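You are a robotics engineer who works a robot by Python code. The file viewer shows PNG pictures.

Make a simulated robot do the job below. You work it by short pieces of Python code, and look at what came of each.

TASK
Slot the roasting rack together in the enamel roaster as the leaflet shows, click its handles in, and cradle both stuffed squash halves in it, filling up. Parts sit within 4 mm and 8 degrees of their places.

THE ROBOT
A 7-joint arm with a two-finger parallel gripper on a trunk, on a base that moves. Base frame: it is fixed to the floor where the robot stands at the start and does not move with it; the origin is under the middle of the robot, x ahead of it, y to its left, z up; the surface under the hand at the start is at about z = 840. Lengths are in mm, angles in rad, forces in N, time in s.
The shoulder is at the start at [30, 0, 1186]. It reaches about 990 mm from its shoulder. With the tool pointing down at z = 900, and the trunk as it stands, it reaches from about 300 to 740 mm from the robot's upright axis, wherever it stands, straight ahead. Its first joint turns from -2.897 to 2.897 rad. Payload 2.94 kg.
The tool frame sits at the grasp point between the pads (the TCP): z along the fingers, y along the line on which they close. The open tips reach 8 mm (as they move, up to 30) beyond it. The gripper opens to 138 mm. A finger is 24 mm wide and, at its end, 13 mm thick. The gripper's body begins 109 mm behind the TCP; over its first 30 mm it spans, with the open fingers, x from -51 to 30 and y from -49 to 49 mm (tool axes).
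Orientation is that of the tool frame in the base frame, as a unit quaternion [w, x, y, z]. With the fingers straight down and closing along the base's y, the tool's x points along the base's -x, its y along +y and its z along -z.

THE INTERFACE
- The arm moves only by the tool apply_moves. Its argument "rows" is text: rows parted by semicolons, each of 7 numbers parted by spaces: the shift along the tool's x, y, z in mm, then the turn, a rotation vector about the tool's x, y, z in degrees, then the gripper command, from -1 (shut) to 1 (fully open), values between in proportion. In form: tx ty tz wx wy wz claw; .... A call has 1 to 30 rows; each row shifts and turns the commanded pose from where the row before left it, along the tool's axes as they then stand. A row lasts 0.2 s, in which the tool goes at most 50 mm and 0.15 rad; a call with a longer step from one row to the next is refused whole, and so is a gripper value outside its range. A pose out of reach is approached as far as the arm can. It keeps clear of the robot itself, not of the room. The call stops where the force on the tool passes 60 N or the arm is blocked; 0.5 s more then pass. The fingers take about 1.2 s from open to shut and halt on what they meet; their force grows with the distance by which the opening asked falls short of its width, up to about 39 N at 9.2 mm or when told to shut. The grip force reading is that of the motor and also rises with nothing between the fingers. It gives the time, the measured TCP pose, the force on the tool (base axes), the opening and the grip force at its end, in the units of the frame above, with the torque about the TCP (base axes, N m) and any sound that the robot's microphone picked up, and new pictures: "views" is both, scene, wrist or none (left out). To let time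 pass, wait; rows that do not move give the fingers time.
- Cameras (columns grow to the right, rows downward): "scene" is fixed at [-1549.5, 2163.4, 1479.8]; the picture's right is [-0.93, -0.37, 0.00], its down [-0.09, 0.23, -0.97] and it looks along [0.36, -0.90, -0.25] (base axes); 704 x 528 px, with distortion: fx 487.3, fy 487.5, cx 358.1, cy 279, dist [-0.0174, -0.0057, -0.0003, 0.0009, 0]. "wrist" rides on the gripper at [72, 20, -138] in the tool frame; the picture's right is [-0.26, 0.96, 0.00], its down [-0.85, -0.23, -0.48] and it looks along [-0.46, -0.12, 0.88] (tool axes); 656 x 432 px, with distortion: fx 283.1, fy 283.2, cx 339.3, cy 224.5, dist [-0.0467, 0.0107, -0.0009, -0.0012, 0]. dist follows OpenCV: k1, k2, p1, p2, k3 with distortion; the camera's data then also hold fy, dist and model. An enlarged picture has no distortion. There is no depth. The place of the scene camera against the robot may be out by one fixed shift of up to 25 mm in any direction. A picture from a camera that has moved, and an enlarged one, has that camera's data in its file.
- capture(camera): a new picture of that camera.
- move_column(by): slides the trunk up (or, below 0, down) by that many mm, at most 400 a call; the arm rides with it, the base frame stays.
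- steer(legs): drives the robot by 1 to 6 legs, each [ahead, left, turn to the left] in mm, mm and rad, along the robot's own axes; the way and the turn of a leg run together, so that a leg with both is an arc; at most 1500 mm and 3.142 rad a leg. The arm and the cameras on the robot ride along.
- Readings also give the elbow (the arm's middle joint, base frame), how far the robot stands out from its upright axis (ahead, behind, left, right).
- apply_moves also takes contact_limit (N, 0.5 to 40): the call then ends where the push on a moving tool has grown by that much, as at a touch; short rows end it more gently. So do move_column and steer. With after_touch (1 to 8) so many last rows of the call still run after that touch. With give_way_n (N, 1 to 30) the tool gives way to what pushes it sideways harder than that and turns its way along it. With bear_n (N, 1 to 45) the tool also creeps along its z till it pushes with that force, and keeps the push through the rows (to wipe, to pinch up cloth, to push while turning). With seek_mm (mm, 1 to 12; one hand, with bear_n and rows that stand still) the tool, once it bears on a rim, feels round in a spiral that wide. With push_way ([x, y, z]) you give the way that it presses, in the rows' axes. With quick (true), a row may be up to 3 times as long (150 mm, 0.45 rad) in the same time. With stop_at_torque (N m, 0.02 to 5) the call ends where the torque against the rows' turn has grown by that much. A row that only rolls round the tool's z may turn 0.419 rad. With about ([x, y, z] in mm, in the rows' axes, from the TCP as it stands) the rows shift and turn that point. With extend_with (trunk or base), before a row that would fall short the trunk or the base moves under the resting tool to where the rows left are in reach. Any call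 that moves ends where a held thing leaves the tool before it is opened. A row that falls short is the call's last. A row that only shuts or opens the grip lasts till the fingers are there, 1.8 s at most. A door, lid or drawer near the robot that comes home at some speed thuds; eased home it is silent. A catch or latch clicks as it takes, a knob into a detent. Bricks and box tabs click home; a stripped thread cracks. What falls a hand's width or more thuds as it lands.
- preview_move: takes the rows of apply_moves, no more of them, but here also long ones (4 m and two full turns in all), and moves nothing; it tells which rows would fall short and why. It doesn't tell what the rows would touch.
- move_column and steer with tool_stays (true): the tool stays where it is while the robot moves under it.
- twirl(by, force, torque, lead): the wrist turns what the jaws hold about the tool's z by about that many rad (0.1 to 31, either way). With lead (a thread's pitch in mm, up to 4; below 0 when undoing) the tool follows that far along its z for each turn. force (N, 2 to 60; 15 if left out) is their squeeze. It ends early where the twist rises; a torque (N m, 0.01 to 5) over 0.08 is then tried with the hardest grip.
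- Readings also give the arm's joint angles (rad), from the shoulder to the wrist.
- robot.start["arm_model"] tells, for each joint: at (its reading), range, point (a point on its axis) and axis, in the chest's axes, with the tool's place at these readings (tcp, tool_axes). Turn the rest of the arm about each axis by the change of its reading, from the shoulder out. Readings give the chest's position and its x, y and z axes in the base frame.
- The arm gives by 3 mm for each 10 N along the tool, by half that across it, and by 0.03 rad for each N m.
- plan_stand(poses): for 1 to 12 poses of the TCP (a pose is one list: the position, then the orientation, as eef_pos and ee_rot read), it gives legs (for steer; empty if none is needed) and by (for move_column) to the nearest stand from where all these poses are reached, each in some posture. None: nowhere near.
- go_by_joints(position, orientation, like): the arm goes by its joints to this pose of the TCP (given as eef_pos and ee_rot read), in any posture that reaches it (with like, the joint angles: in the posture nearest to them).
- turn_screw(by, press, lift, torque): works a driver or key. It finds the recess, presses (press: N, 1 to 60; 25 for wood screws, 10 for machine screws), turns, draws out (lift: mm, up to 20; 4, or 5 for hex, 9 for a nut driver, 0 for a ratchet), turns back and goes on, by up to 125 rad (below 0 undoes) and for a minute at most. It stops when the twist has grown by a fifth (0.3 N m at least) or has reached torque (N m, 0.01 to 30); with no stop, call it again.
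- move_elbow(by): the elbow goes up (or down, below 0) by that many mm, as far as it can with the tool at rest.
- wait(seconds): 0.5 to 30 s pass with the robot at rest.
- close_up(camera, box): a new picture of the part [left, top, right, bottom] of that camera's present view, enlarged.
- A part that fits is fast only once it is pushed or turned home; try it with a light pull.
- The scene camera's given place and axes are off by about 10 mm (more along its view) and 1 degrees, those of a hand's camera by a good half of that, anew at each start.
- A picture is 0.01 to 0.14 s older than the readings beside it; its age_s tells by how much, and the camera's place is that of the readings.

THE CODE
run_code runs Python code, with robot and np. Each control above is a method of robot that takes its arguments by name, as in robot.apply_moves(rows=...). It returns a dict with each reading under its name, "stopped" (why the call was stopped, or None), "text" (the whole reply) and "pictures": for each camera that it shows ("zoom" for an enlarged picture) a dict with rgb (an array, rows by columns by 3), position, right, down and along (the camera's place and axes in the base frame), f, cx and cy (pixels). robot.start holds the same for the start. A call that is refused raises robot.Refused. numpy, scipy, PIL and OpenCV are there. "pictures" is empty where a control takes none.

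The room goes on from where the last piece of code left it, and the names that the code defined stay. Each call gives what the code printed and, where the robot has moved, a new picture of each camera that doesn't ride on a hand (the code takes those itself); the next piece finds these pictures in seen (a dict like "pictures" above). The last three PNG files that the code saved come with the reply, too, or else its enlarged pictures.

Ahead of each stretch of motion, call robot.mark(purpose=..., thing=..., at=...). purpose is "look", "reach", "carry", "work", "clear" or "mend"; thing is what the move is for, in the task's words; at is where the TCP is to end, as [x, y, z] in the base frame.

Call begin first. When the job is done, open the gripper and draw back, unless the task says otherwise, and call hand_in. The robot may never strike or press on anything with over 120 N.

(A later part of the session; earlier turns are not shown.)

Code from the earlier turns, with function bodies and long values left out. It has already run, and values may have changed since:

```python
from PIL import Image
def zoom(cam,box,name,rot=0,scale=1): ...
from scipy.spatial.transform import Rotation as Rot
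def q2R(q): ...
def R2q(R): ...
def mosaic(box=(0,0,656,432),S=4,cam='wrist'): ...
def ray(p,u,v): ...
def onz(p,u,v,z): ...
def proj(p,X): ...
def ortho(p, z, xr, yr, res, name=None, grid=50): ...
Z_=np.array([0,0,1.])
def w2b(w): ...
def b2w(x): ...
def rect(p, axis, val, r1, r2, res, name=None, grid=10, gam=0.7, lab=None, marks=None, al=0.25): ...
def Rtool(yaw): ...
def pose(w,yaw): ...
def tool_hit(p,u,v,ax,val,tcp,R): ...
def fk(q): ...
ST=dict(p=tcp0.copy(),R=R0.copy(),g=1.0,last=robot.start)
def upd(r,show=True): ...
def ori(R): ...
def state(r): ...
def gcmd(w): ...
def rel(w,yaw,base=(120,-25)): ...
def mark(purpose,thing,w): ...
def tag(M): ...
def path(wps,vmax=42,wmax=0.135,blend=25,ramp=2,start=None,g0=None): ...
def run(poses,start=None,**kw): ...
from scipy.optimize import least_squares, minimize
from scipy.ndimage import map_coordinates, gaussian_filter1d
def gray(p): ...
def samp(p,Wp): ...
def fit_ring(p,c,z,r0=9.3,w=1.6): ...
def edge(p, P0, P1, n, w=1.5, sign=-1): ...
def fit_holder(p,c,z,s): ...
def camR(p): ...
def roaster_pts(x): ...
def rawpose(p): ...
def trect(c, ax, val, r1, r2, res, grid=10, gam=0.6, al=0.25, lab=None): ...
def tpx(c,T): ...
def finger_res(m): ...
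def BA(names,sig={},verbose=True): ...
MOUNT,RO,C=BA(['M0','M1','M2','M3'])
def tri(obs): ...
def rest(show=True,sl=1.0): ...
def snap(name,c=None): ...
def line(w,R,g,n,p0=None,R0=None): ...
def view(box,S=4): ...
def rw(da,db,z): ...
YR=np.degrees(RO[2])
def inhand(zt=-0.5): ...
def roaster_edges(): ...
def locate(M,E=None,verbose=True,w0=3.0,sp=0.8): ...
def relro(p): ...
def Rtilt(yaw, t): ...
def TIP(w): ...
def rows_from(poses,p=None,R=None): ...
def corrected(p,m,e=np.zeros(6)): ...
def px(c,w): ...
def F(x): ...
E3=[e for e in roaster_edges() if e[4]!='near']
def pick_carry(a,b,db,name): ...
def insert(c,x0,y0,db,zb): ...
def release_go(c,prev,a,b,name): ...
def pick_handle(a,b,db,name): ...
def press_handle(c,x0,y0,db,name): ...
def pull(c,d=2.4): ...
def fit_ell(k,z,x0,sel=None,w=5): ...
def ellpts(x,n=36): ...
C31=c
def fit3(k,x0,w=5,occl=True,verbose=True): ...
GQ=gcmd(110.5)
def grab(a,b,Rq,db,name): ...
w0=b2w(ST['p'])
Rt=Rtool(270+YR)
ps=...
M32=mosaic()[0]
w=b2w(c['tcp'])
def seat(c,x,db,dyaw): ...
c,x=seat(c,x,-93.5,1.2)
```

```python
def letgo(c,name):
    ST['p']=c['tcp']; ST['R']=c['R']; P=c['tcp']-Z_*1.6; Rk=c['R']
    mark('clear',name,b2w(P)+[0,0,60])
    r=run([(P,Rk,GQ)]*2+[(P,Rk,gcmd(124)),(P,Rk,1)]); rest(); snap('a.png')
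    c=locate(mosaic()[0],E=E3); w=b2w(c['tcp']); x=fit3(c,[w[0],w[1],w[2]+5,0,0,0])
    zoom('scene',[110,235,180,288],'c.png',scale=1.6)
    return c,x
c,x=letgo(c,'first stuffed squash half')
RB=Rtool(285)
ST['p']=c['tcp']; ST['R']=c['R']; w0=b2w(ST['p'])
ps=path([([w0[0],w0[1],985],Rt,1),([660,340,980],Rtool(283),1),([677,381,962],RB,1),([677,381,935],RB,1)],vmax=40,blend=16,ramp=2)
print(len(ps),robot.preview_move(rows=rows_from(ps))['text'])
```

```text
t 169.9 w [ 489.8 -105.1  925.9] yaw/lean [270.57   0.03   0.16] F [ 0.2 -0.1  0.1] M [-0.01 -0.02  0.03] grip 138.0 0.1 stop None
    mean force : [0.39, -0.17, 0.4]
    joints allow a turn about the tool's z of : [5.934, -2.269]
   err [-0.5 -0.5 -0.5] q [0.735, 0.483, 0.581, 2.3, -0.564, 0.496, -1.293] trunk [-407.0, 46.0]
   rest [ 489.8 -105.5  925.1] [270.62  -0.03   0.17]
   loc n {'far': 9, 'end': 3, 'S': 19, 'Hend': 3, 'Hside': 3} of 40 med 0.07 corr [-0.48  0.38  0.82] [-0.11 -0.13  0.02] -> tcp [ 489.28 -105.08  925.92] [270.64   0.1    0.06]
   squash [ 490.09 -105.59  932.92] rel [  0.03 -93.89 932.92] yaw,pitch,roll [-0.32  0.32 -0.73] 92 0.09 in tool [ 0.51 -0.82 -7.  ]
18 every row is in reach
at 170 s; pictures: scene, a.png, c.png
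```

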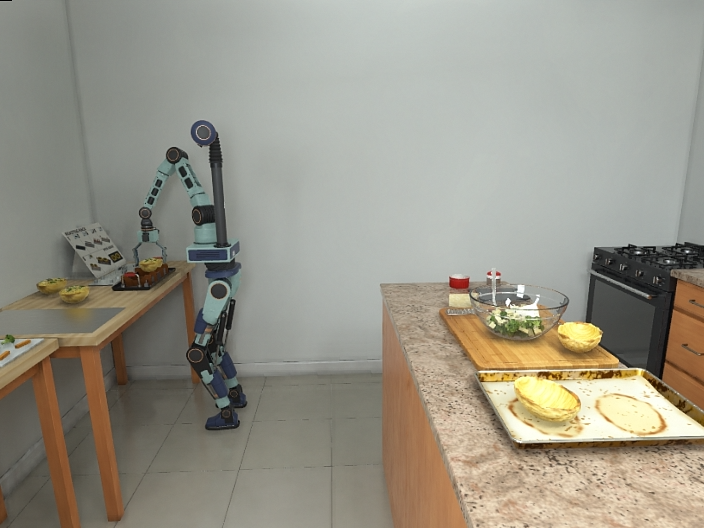

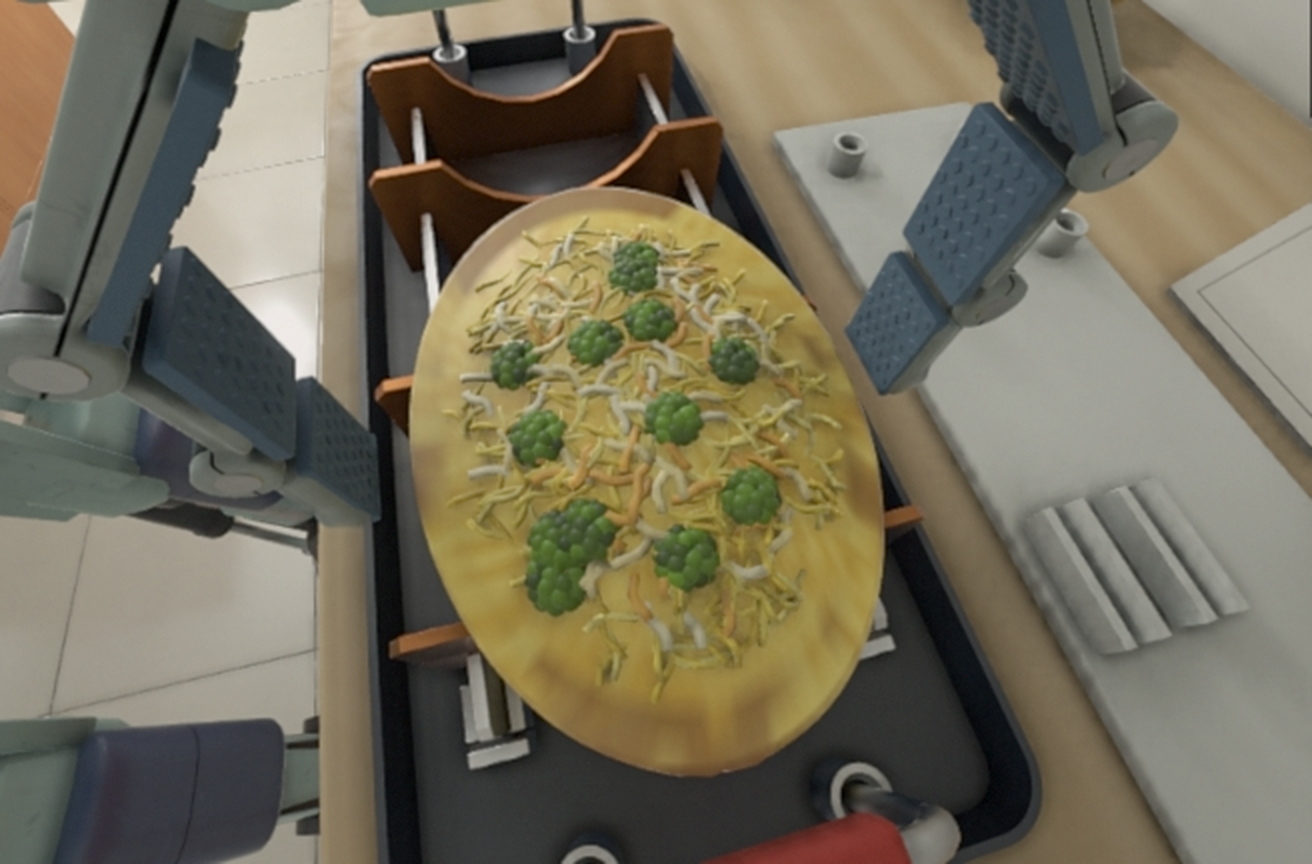

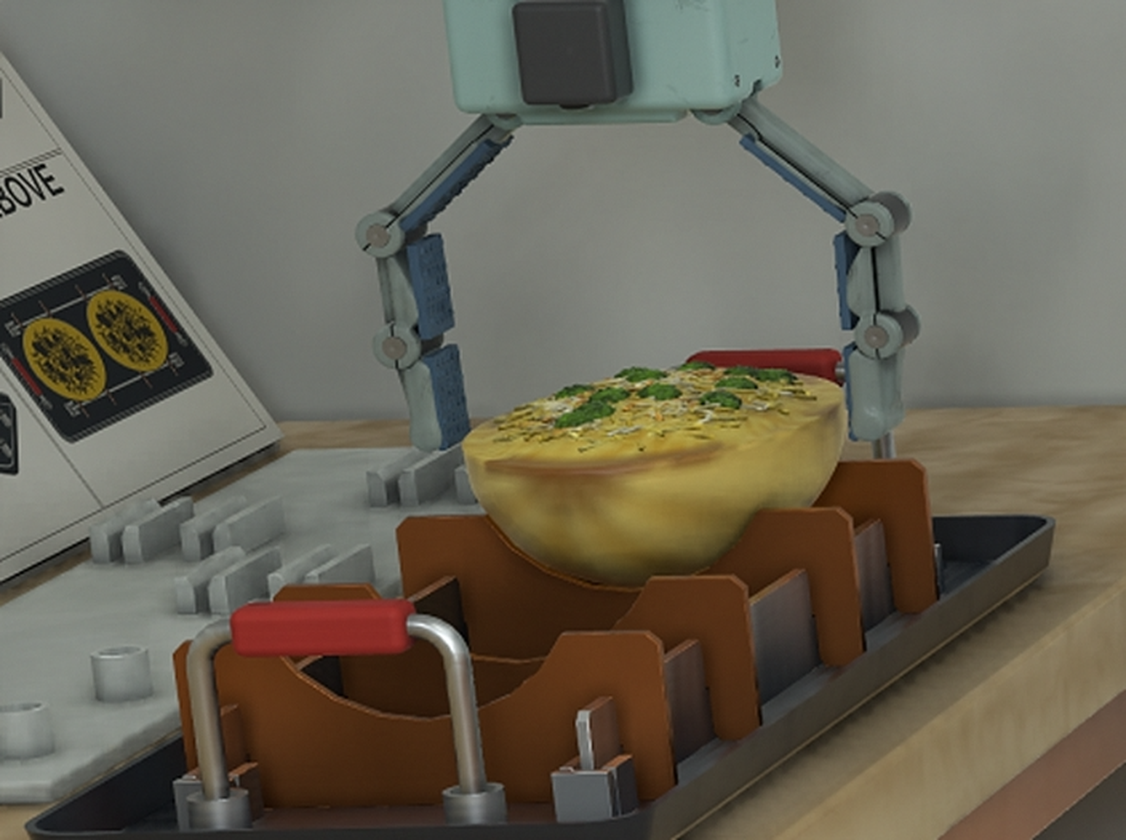

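```python
mark('reach','second stuffed squash half',[677,381,898])
r=run(ps); rest(); snap('a.png')
c=corrected(mosaic()[0],MOUNT)
E2_=fit_ell(c,904,[677,381,np.radians(-15),85.1,59])
rect(c,'z',904,(590,770),(270,490),0.25,'b.png',grid=10,lab=20,al=0.12,marks=ellpts(E2_));
```

```text
t 173.9 w [678.5 382.6 937.1] yaw/lean [285.19  -0.4    0.11] F [ 0.3  0.2 -0.1] M [ 0.02  0.02 -0.02] grip 138.0 0.1 stop None
    joints allow a turn about the tool's z of : [4.363, -2.094]
   err [1.5 1.6 2.1] q [-0.412, 1.176, 0.634, 0.887, -0.613, 1.232, -0.93] trunk [-407.0, 46.0]
   rest [677.2 383.4 936.8] [285.15  -0.34   0.17]
[676.88 382.88] -12.1 [85.03 58.78] 120 0.15
at 174 s; pictures: scene, a.png, b.png
```

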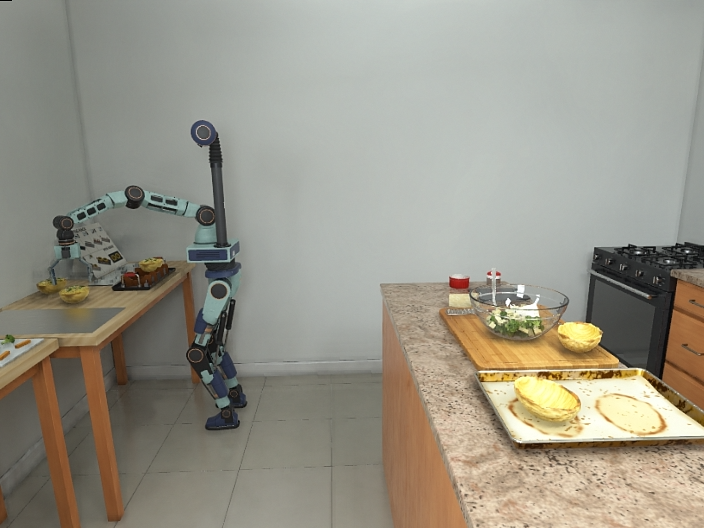

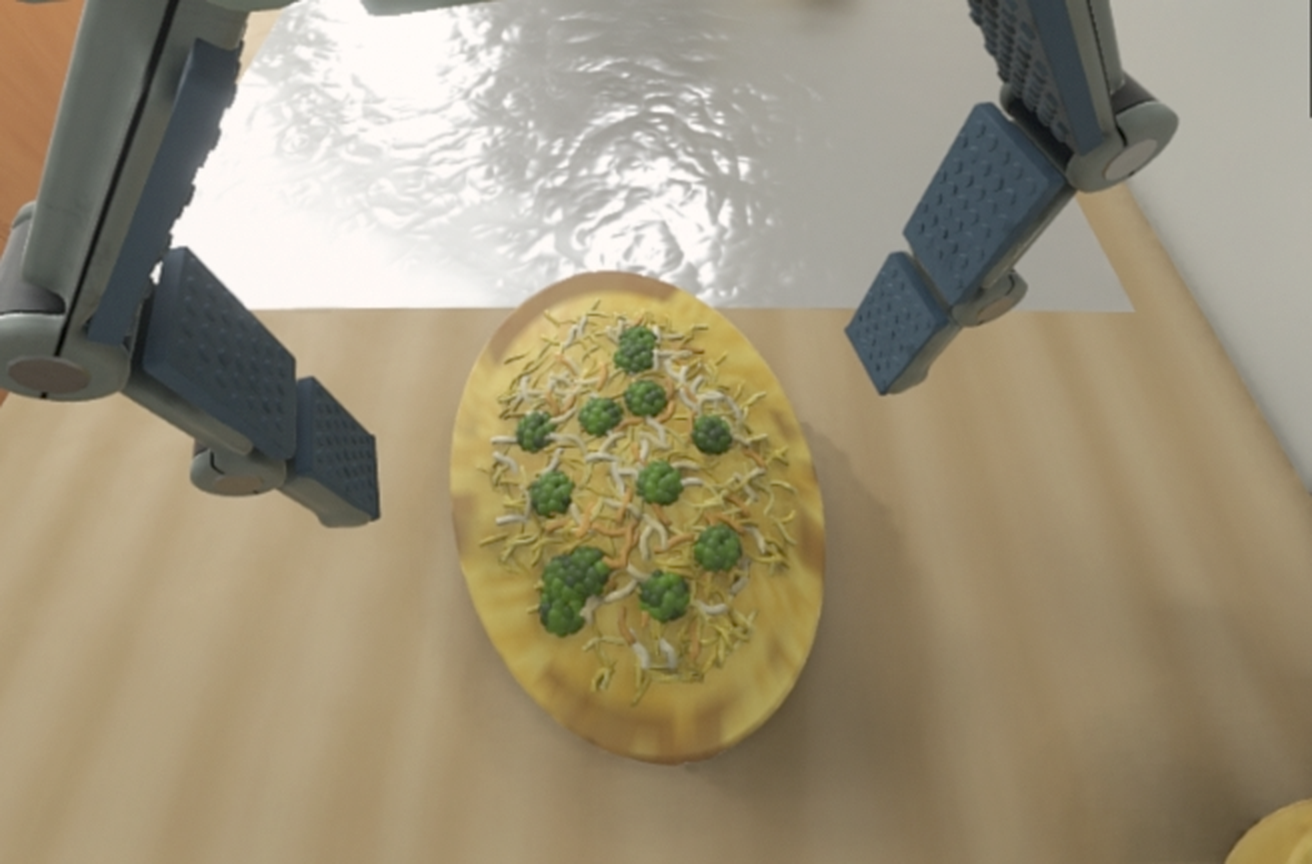

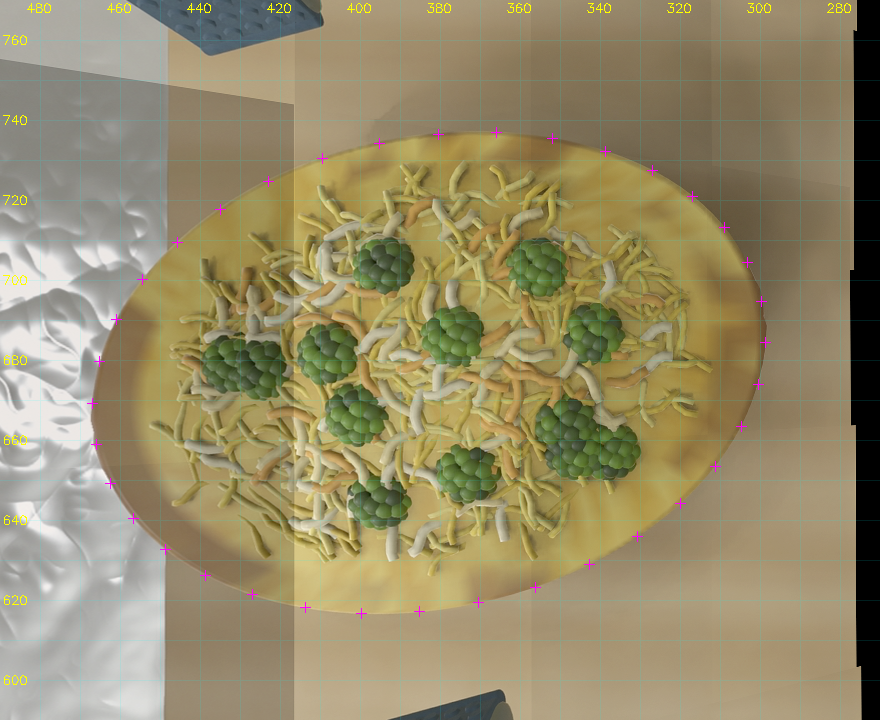

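```python
c,x=grab(676.5,382.4,Rtool(282.1),93.3,'second stuffed squash half')
it=c['R'].T@(w2b(x[:3])-c['tcp'])
if np.abs(it-[0,0,-5]).max()<3 and np.abs(np.degrees(x[4:])).max()<3:
    w0=b2w(ST['p'])
    ps=path([([w0[0]-25,w0[1]-30,1006],Rtool(280),GQ),(rw(0,93+it[0],1004),Rt,GQ),(rw(0,93+it[0],941),Rt,GQ)],vmax=27,blend=22,ramp=3)
    print(len(ps))
    r=run(ps); rest(); snap('a.png')
    M33=mosaic()[0]; c=locate(M33,E=E3); w=b2w(c['tcp'])
    x=fit3(c,[w[0],w[1],w[2]+5,0,0,0])
    rect(c,'z',907.2,(390,590),(-120,270),0.3,'b.png',grid=10,lab=20,al=0.1,marks=[rw(s,k,0) for k in(-133.5,-53.1,53.1,133.5) for s in(-73.7,73.7)]);
    zoom('scene',[100,240,180,298],'c.png',scale=1.6);
```

```text
t 176.4 w [678.  382.3 899.3] yaw/lean [282.01   0.07  -0.09] F [ 0.8 -0.2  0. ] M [-0.    0.01  0.04] grip 119.1 33.6 stop None
    mean force : [0.43, 0.19, 0.65]
    joints allow a turn about the tool's z of : [4.189, -2.269]
   err [ 1.5 -0.1  1.3] q [-0.422, 1.22, 0.6, 0.908, -0.618, 1.161, -0.864] trunk [-407.0, 46.0]
   rest [675.9 382.1 898.6] [281.96   0.08   0.11]
t 177.5 w [675.4 381.  909. ] yaw/lean [282.01   0.07  -0.09] F [-0.4  0.1 -3.4] M [-0.02  0.01  0.  ] grip 119.1 33.8 stop None
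    mean force : [-0.07, -0.37, -3.8]
    joints allow a turn about the tool's z of : [4.189, -2.269]
   err [-0.5 -1.  -1.6] q [-0.417, 1.199, 0.604, 0.915, -0.611, 1.175, -0.866] trunk [-407.0, 46.0]
   rest [676.1 381.1 909.8] [281.95  -0.03  -0.02]
   squash [676.4  380.76 914.62] rel [184.58 393.13 914.62] yaw,pitch,roll [-12.17   0.17   0.26] 92 0.19 in tool [ 0.37 -0.26 -4.86]
21
t 182.1 w [490.5  82.8 938.8] yaw/lean [270.    -0.16   0.03] F [ 0.4  0.  -4.1] M [ 0.    0.03 -0.02] grip 119.1 33.8 stop None
    joints allow a turn about the tool's z of : [5.236, -2.793]
   err [-0.3  1.1 -2.2] q [0.244, 0.471, 0.632, 2.272, -0.539, 0.546, -0.777] trunk [-407.0, 46.0]
   rest [490.6  81.2 938.2] [270.06  -0.07  -0.08]
   loc n {'far': 4, 'S': 2} of 8 med 0.07 corr [-0.22 -0.13 -1.04] [-0.02 -0.02  0.02] -> tcp [490.42  81.06 937.14] [270.07  -0.04  -0.1 ]
   squash [490.46  80.55 942.26] rel [ -0.27  92.25 942.26] yaw,pitch,roll [-0.69  0.08 -0.44] 92 0.09 in tool [ 0.52 -0.04 -5.12]
at 182 s; pictures: scene, a.png, b.png, c.png
```

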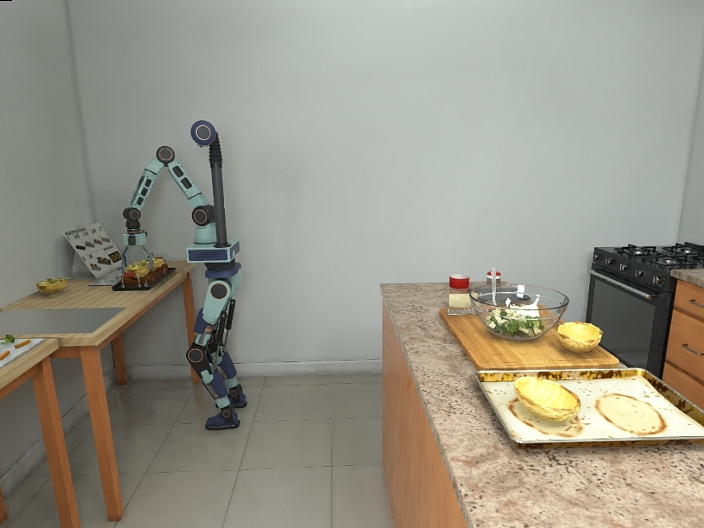

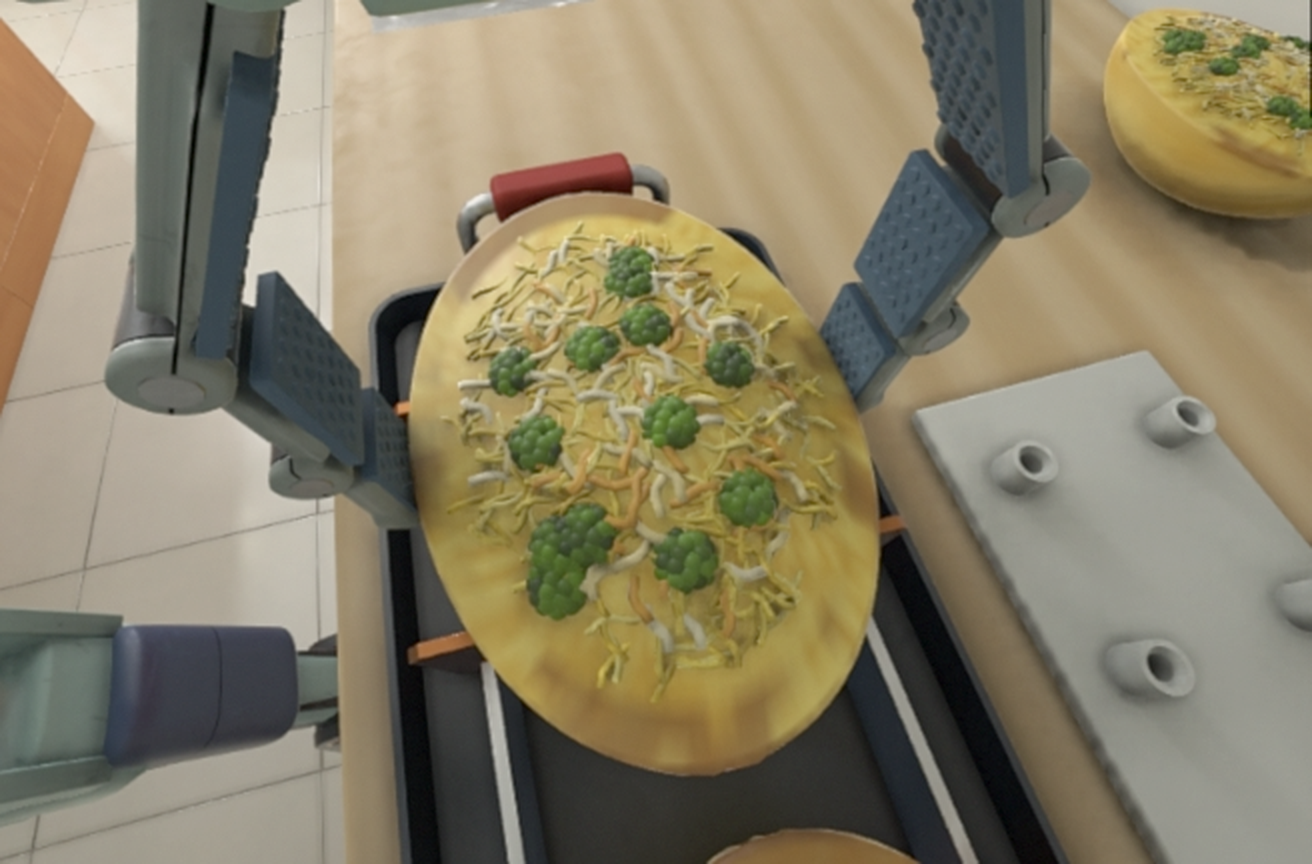

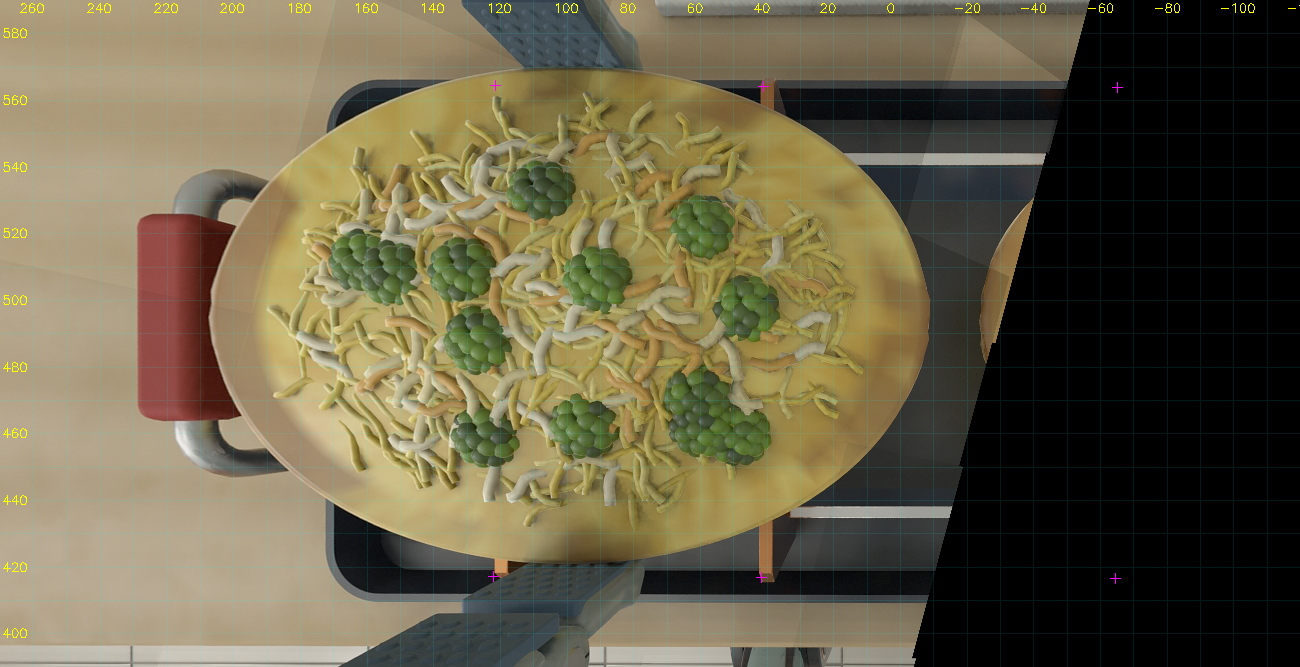

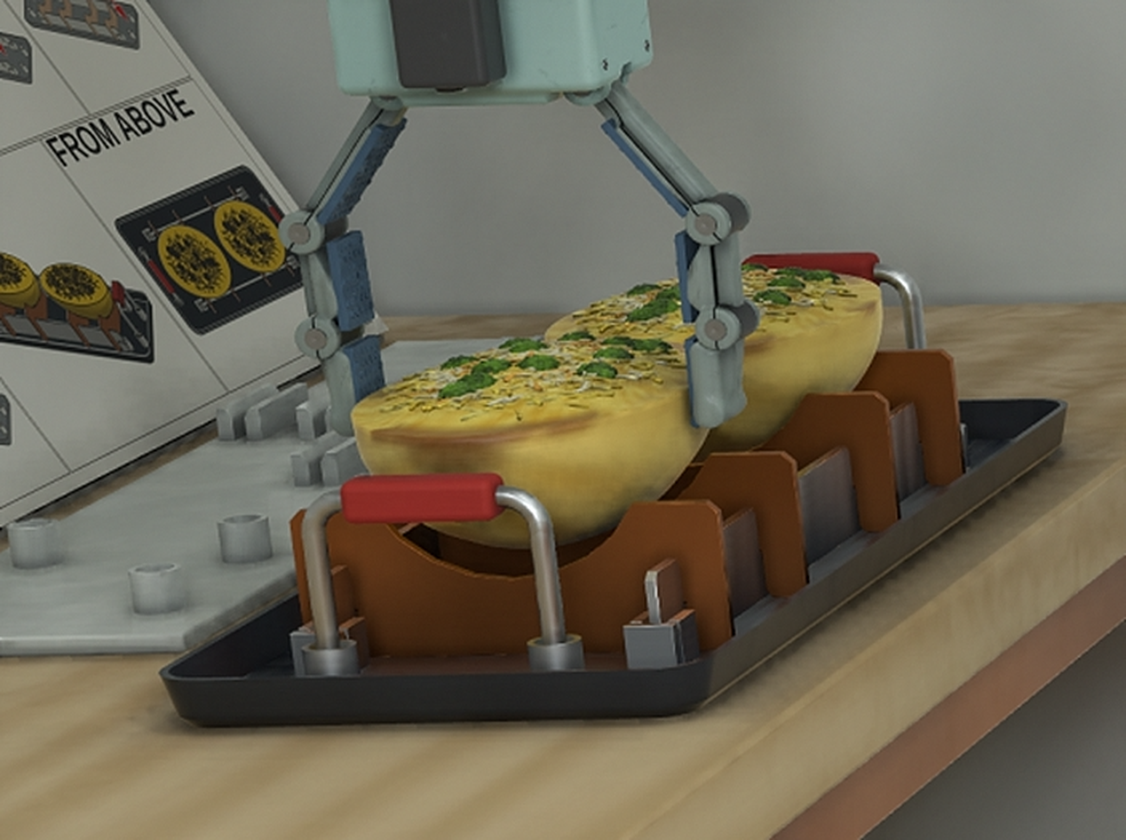

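```python
c,x=seat(c,x,92.0,-0.6)
if abs(x[2]-933)<2.5 and np.abs(relro(w2b(x[:3]))[:2]-[0,93]).max()<2.5:
    c,x=letgo(c,'second stuffed squash half')
rect(c,'z',907.2,(390,590),(-120,270),0.3,'b.png',grid=10,lab=20,al=0.1,marks=[rw(s,k,0) for k in(-133.5,-53.1,53.1,133.5) for s in(-73.7,73.7)]);
```

```text
t 183.8 w [490.9  81.3 928.5] yaw/lean [269.17   0.04   0.16] F [ 0.5  0.3 -1.7] M [ 0.01 -0.    0.03] grip 119.1 33.7 stop stopped in row 6: the force on the tool changed by as much as was asked; the commanded pose now lies on the row's line, as far along as the tool got
    joints allow a turn about the tool's z of : [5.236, -2.793]
    stopped in row 6 : the force on the tool changed by as much as was asked; the commanded pose now lies on the row's line, as far along as the tool got
   err [ 0.2  0.5 14.5] q [0.213, 0.494, 0.595, 2.274, -0.569, 0.515, -0.737] trunk [-407.0, 46.0]
   rest [492.4  81.9 928.5] [269.25   0.04  -0.01]
   loc n {'far': 5, 'S': 3} of 9 med 0.03 corr [-1.25  1.78 -0.39] [ 0.05  0.09 -0.03] -> tcp [491.17  83.73 928.11] [269.22  -0.05   0.04]
   squash [490.88  83.35 933.11] rel [  0.13  95.05 933.11] yaw,pitch,roll [-0.14  0.45 -1.18] 92 0.12 in tool [ 0.39  0.29 -5.  ]
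t 185.3 w [490.3  81.4 925.1] yaw/lean [269.17   0.04   0.16] F [ 0.  -0.4  0.1] M [-0.01  0.02  0.01] grip 138.1 0.0 stop None
    mean force : [-0.31, 0.42, 2.17]
    joints allow a turn about the tool's z of : [5.236, -2.793]
   err [-0.9 -2.3 -1.4] q [0.208, 0.499, 0.588, 2.278, -0.576, 0.506, -0.731] trunk [-407.0, 46.0]
   rest [490.9  83.  925.1] [269.22   0.18   0.08]
   loc n {'far': 5, 'end': 1, 'S': 1} of 9 med 0.08 corr [-0.43  1.73 -0.42] [0.02 0.06 0.  ] -> tcp [490.46  84.76 924.64] [269.22   0.11   0.1 ]
   squash [491.15  84.44 932.29] rel [  0.4   96.14 932.29] yaw,pitch,roll [-0.06  0.44 -1.14] 91 0.12 in tool [ 0.3  -0.71 -7.65]
at 185 s; pictures: scene, a.png, c.png, b.png
```

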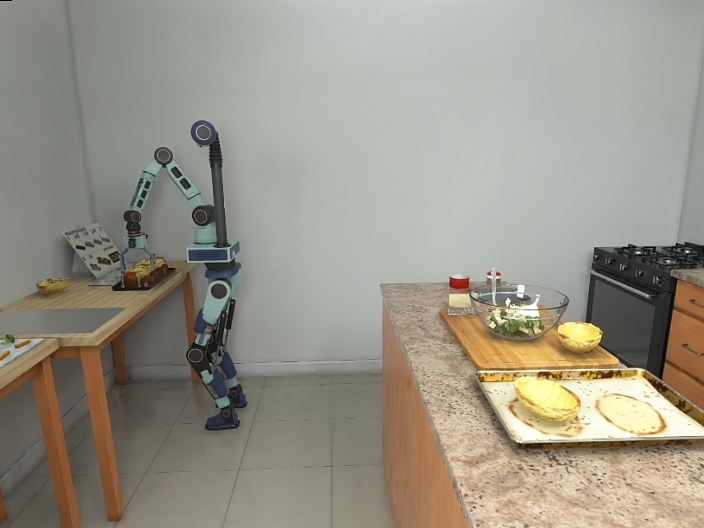

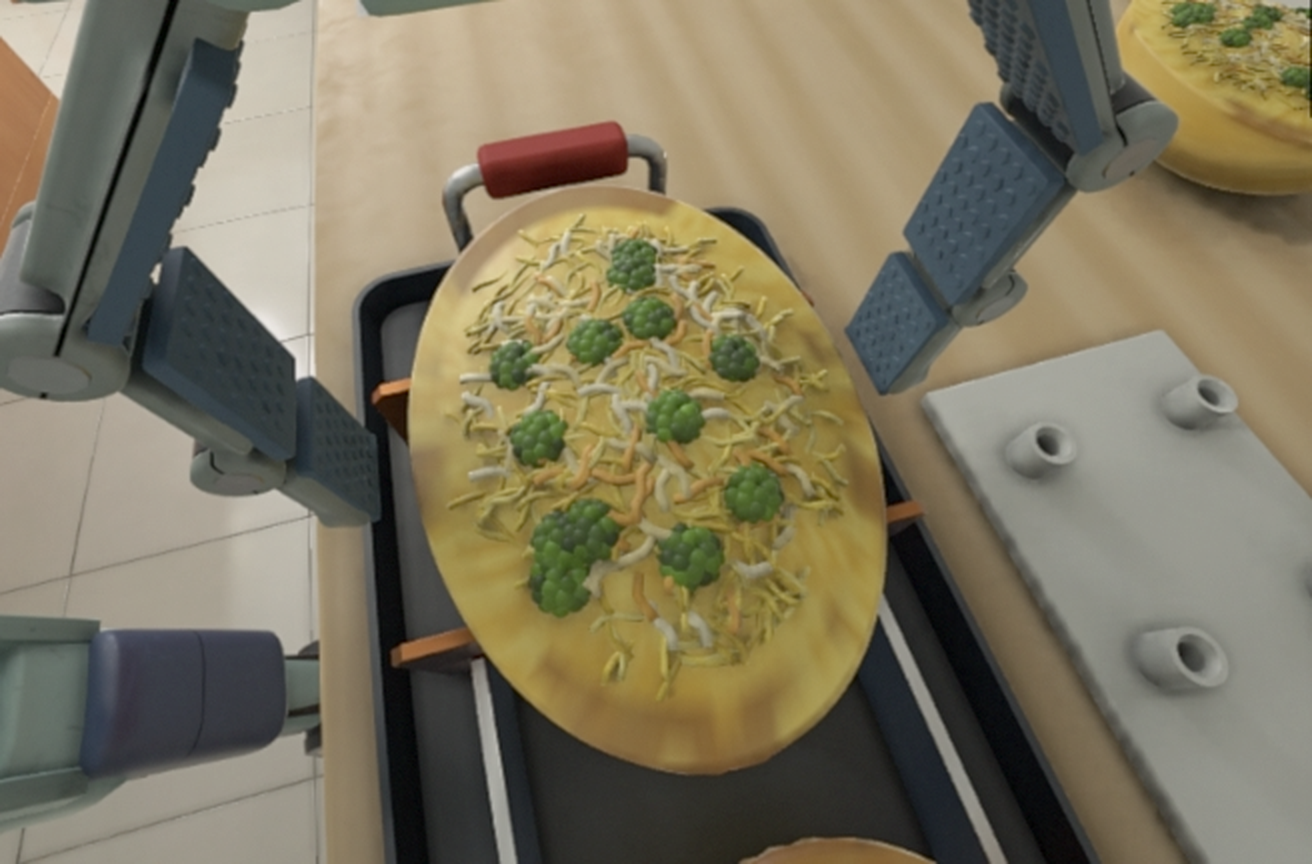

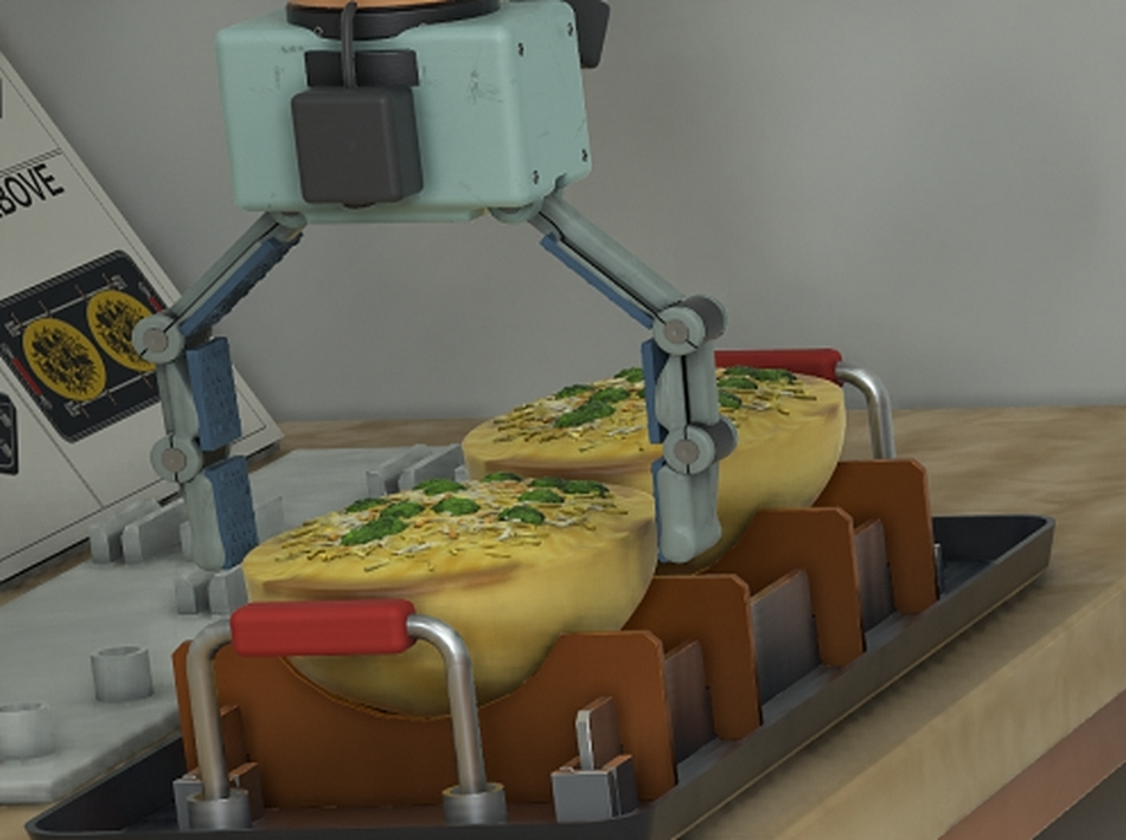

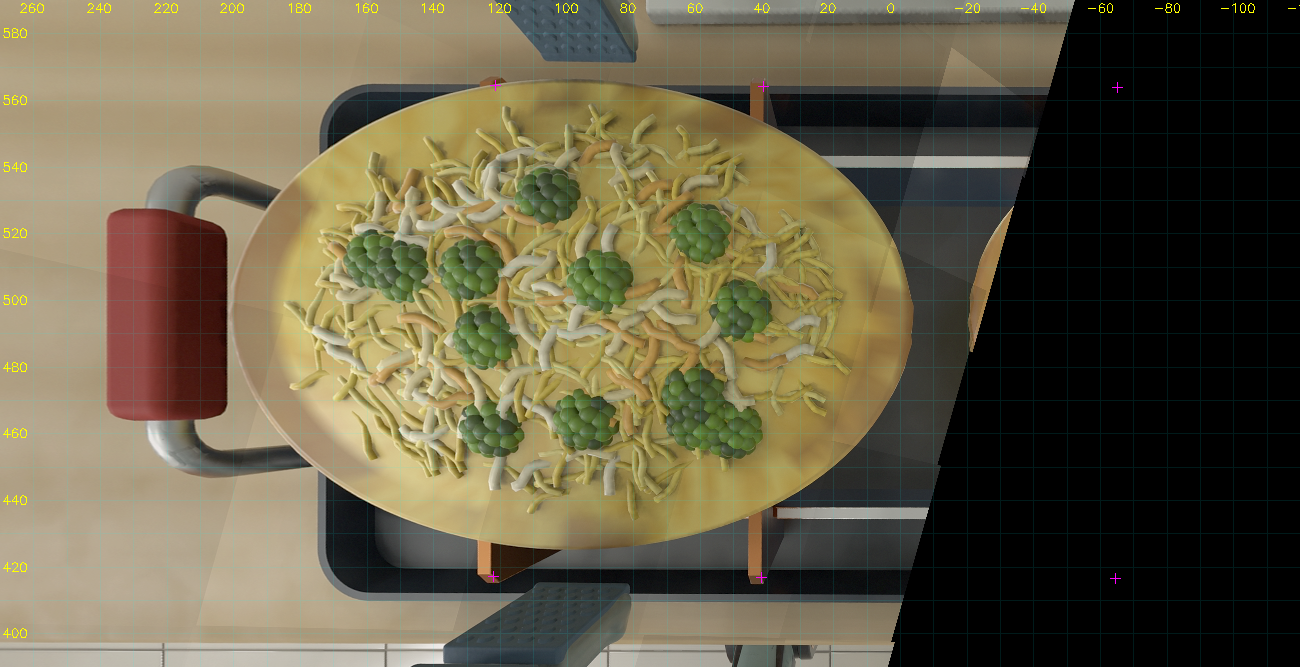

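```python
rest(); w0=b2w(ST['p'])
mark('clear','finished roasting rack',[480,-110,1140])
r=run(path([([w0[0],w0[1],1000],ST['R'],1),([480,-110,1140],ST['R'],1)],vmax=38,blend=22,ramp=2)); rest(); snap('a.png')
MF=mosaic()[0]; c=locate(MF,E=E3)
for db in(93.3,-93.3):
    w=rw(0,db,932.6); e=fit_ell(c,932.6,[w[0],w[1],0,85.1,59]); print('rel',relro(w2b([e[0],e[1],0])).round(1))
mk=[rw(s,k,0) for k in(-133.5,-53.1,53.1,133.5) for s in(-73.7,73.7)]
Image.fromarray(np.vstack([rect(c,'z',907.2,(385,595),(-260,260),0.38,grid=20,al=0.08,marks=mk),rect(c,'z',926,(425,555),(-260,260),0.38,grid=20,al=0.08,marks=[rw(s,k,0) for k in(-202,202) for s in(-26,26)])])).save('b.png')
zoom('scene',[30,215,190,320],'c.png',scale=1.8);
```

```text
rest [490.9  83.  925.1] [269.22   0.18   0.08]
t 188.4 w [ 479.7 -112.4 1141.1] yaw/lean [269.17   0.04   0.16] F [ 0.  -0.1  0.2] M [0.01 0.   0.01] grip 138.1 0.0 stop None
    joints allow a turn about the tool's z of : [2.967, -1.047]
   err [-0.3 -2.4  1.1] q [0.754, -0.049, 0.494, 2.101, 0.03, 1.084, -1.845] trunk [-407.0, 46.0]
   rest [ 480.2 -113.1 1142. ] [269.26   0.11   0.19]
   loc n {'end': 3, 'S': 10, 'Hside': 4, 'Hend': 2} of 31 med 0.2 corr [-0.77 -0.63  1.68] [ 0.09 -0.12 -0.31] -> tcp [ 479.4  -113.74 1143.65] [268.95   0.23   0.28]
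[492.79  83.77] 1.14 [85.76 60.03] 77 0.13
rel [ 2.  95.5  0. ]
[ 491.26 -104.64] 0.36 [86.15 59.78] 120 0.1
rel [  1.2 -92.9   0. ]
at 188 s; pictures: scene, a.png, b.png, c.png
```

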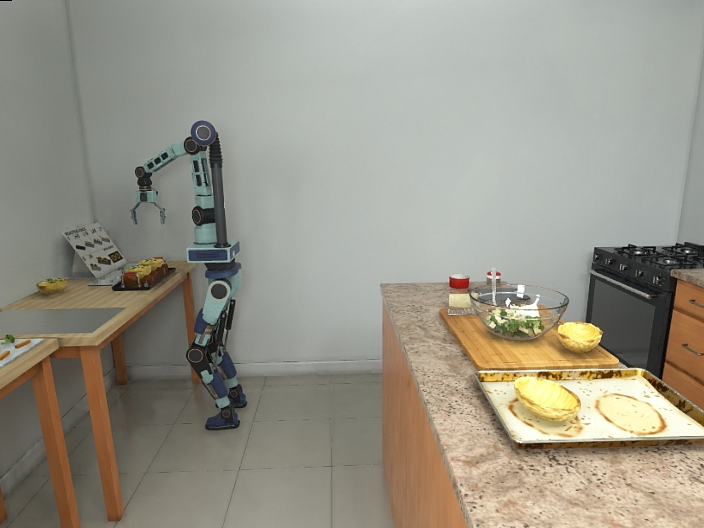

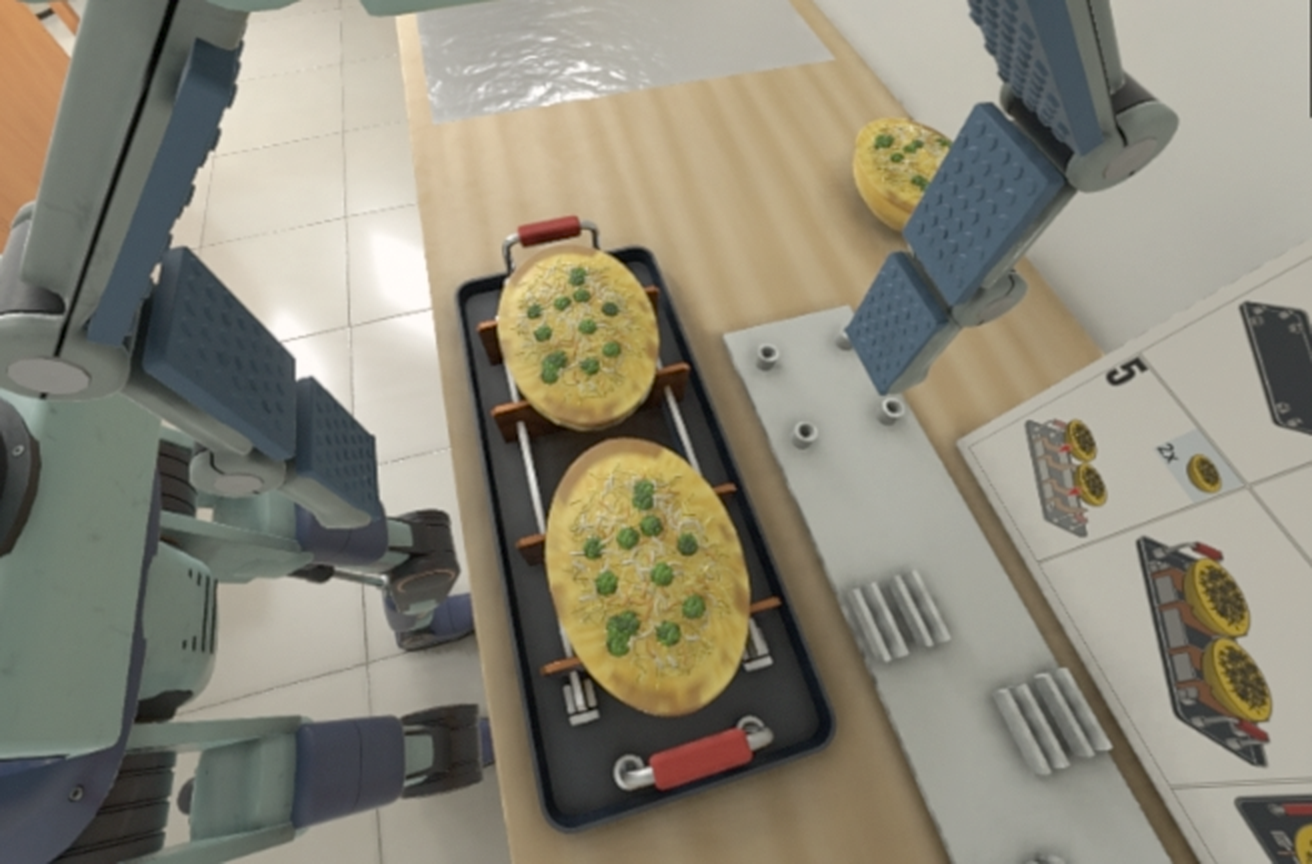

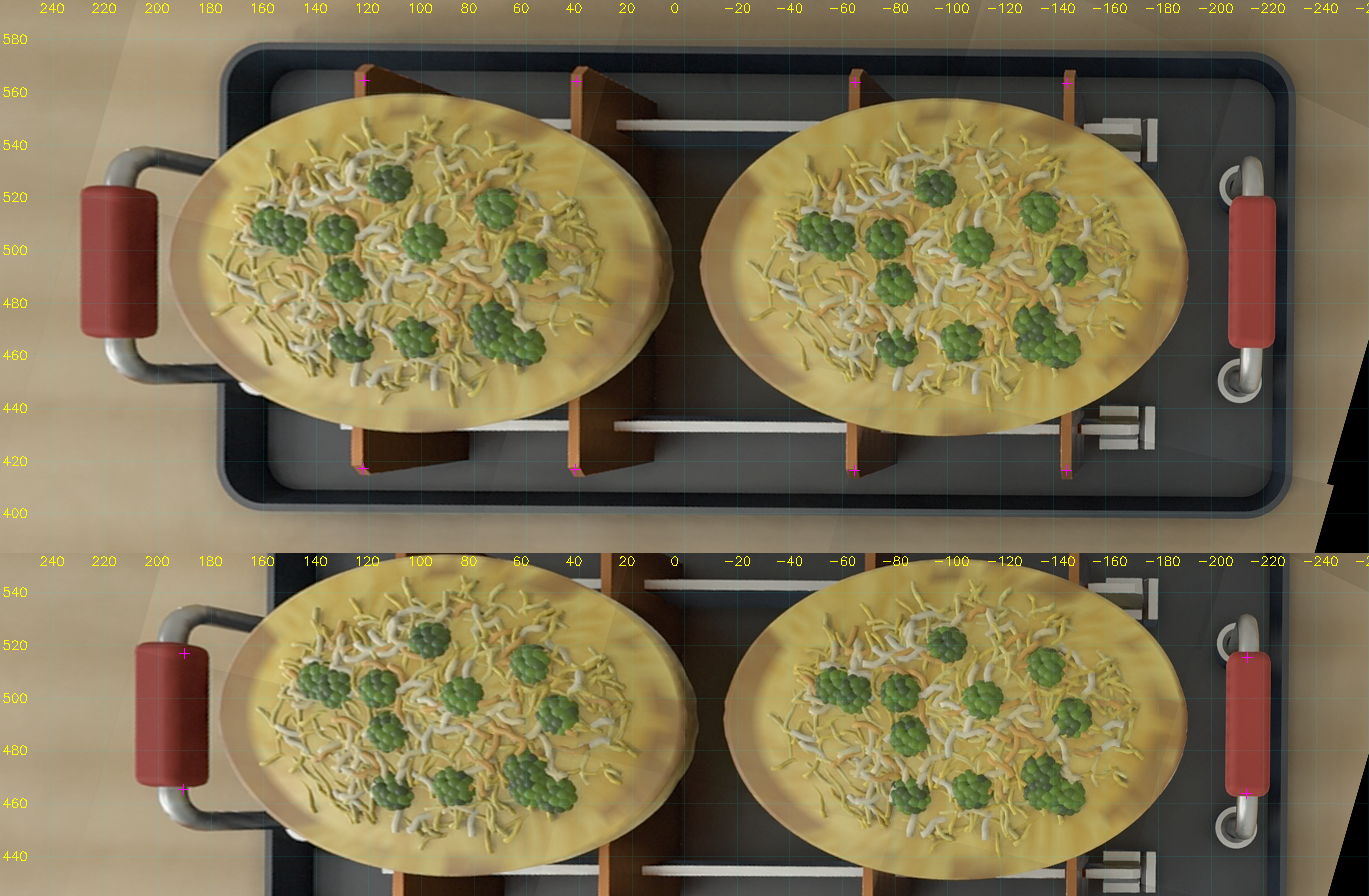

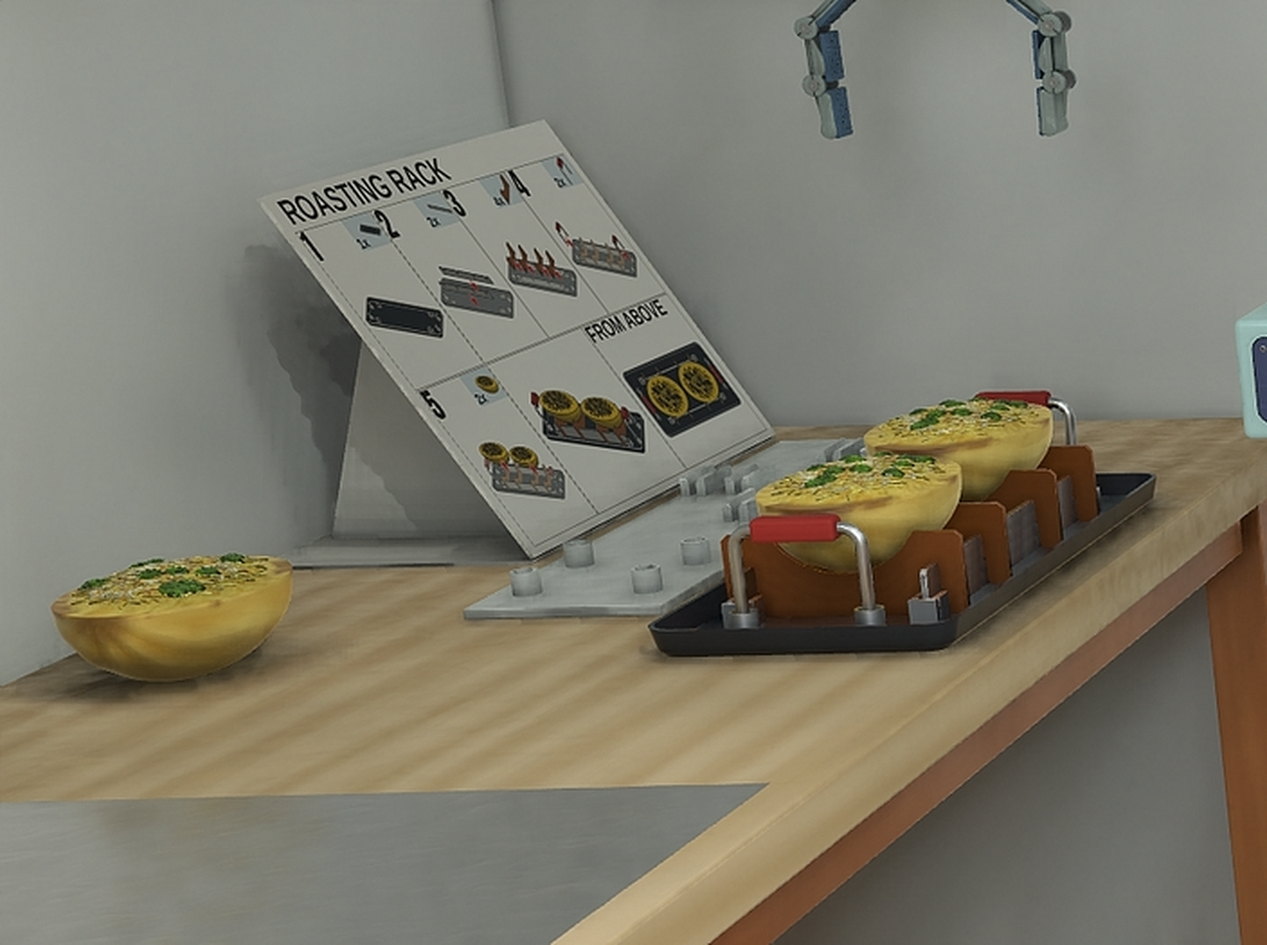

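```python
from PIL import Image
r = robot.capture(camera="wrist")
Image.fromarray(r["pictures"]["wrist"]["rgb"]).resize((1312,864)).save("final_wrist.png")
r2 = robot.capture(camera="scene")
Image.fromarray(r2["pictures"]["scene"]["rgb"]).save("final_scene.png")
print(r["text"][:900])
```

```text
taken
at 188 s; pictures: final_wrist.png, final_scene.png
```

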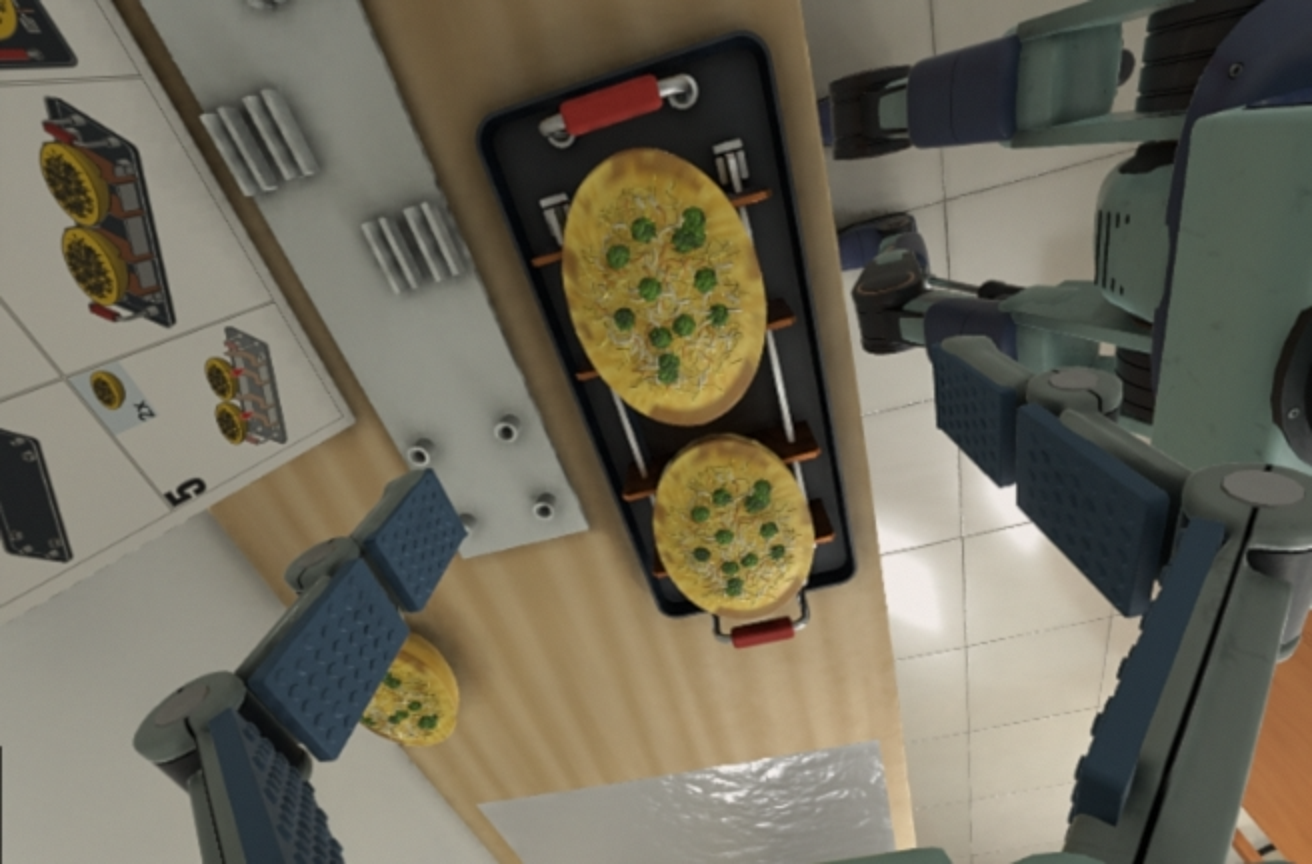

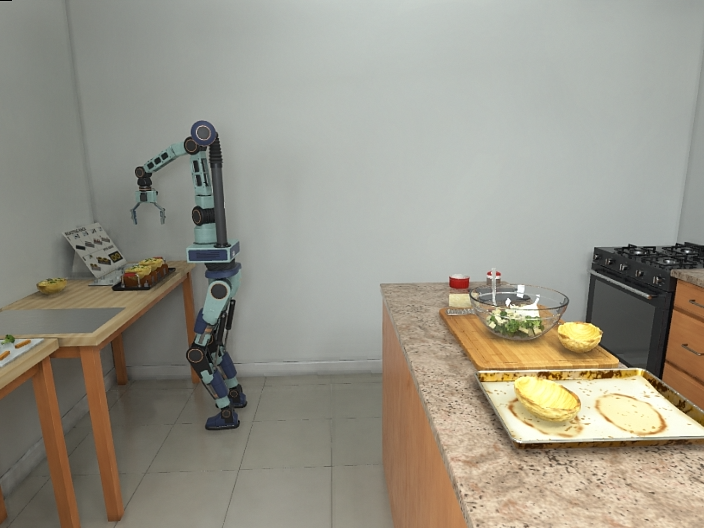

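Request:
hand_in()

```text
Handed in.
```

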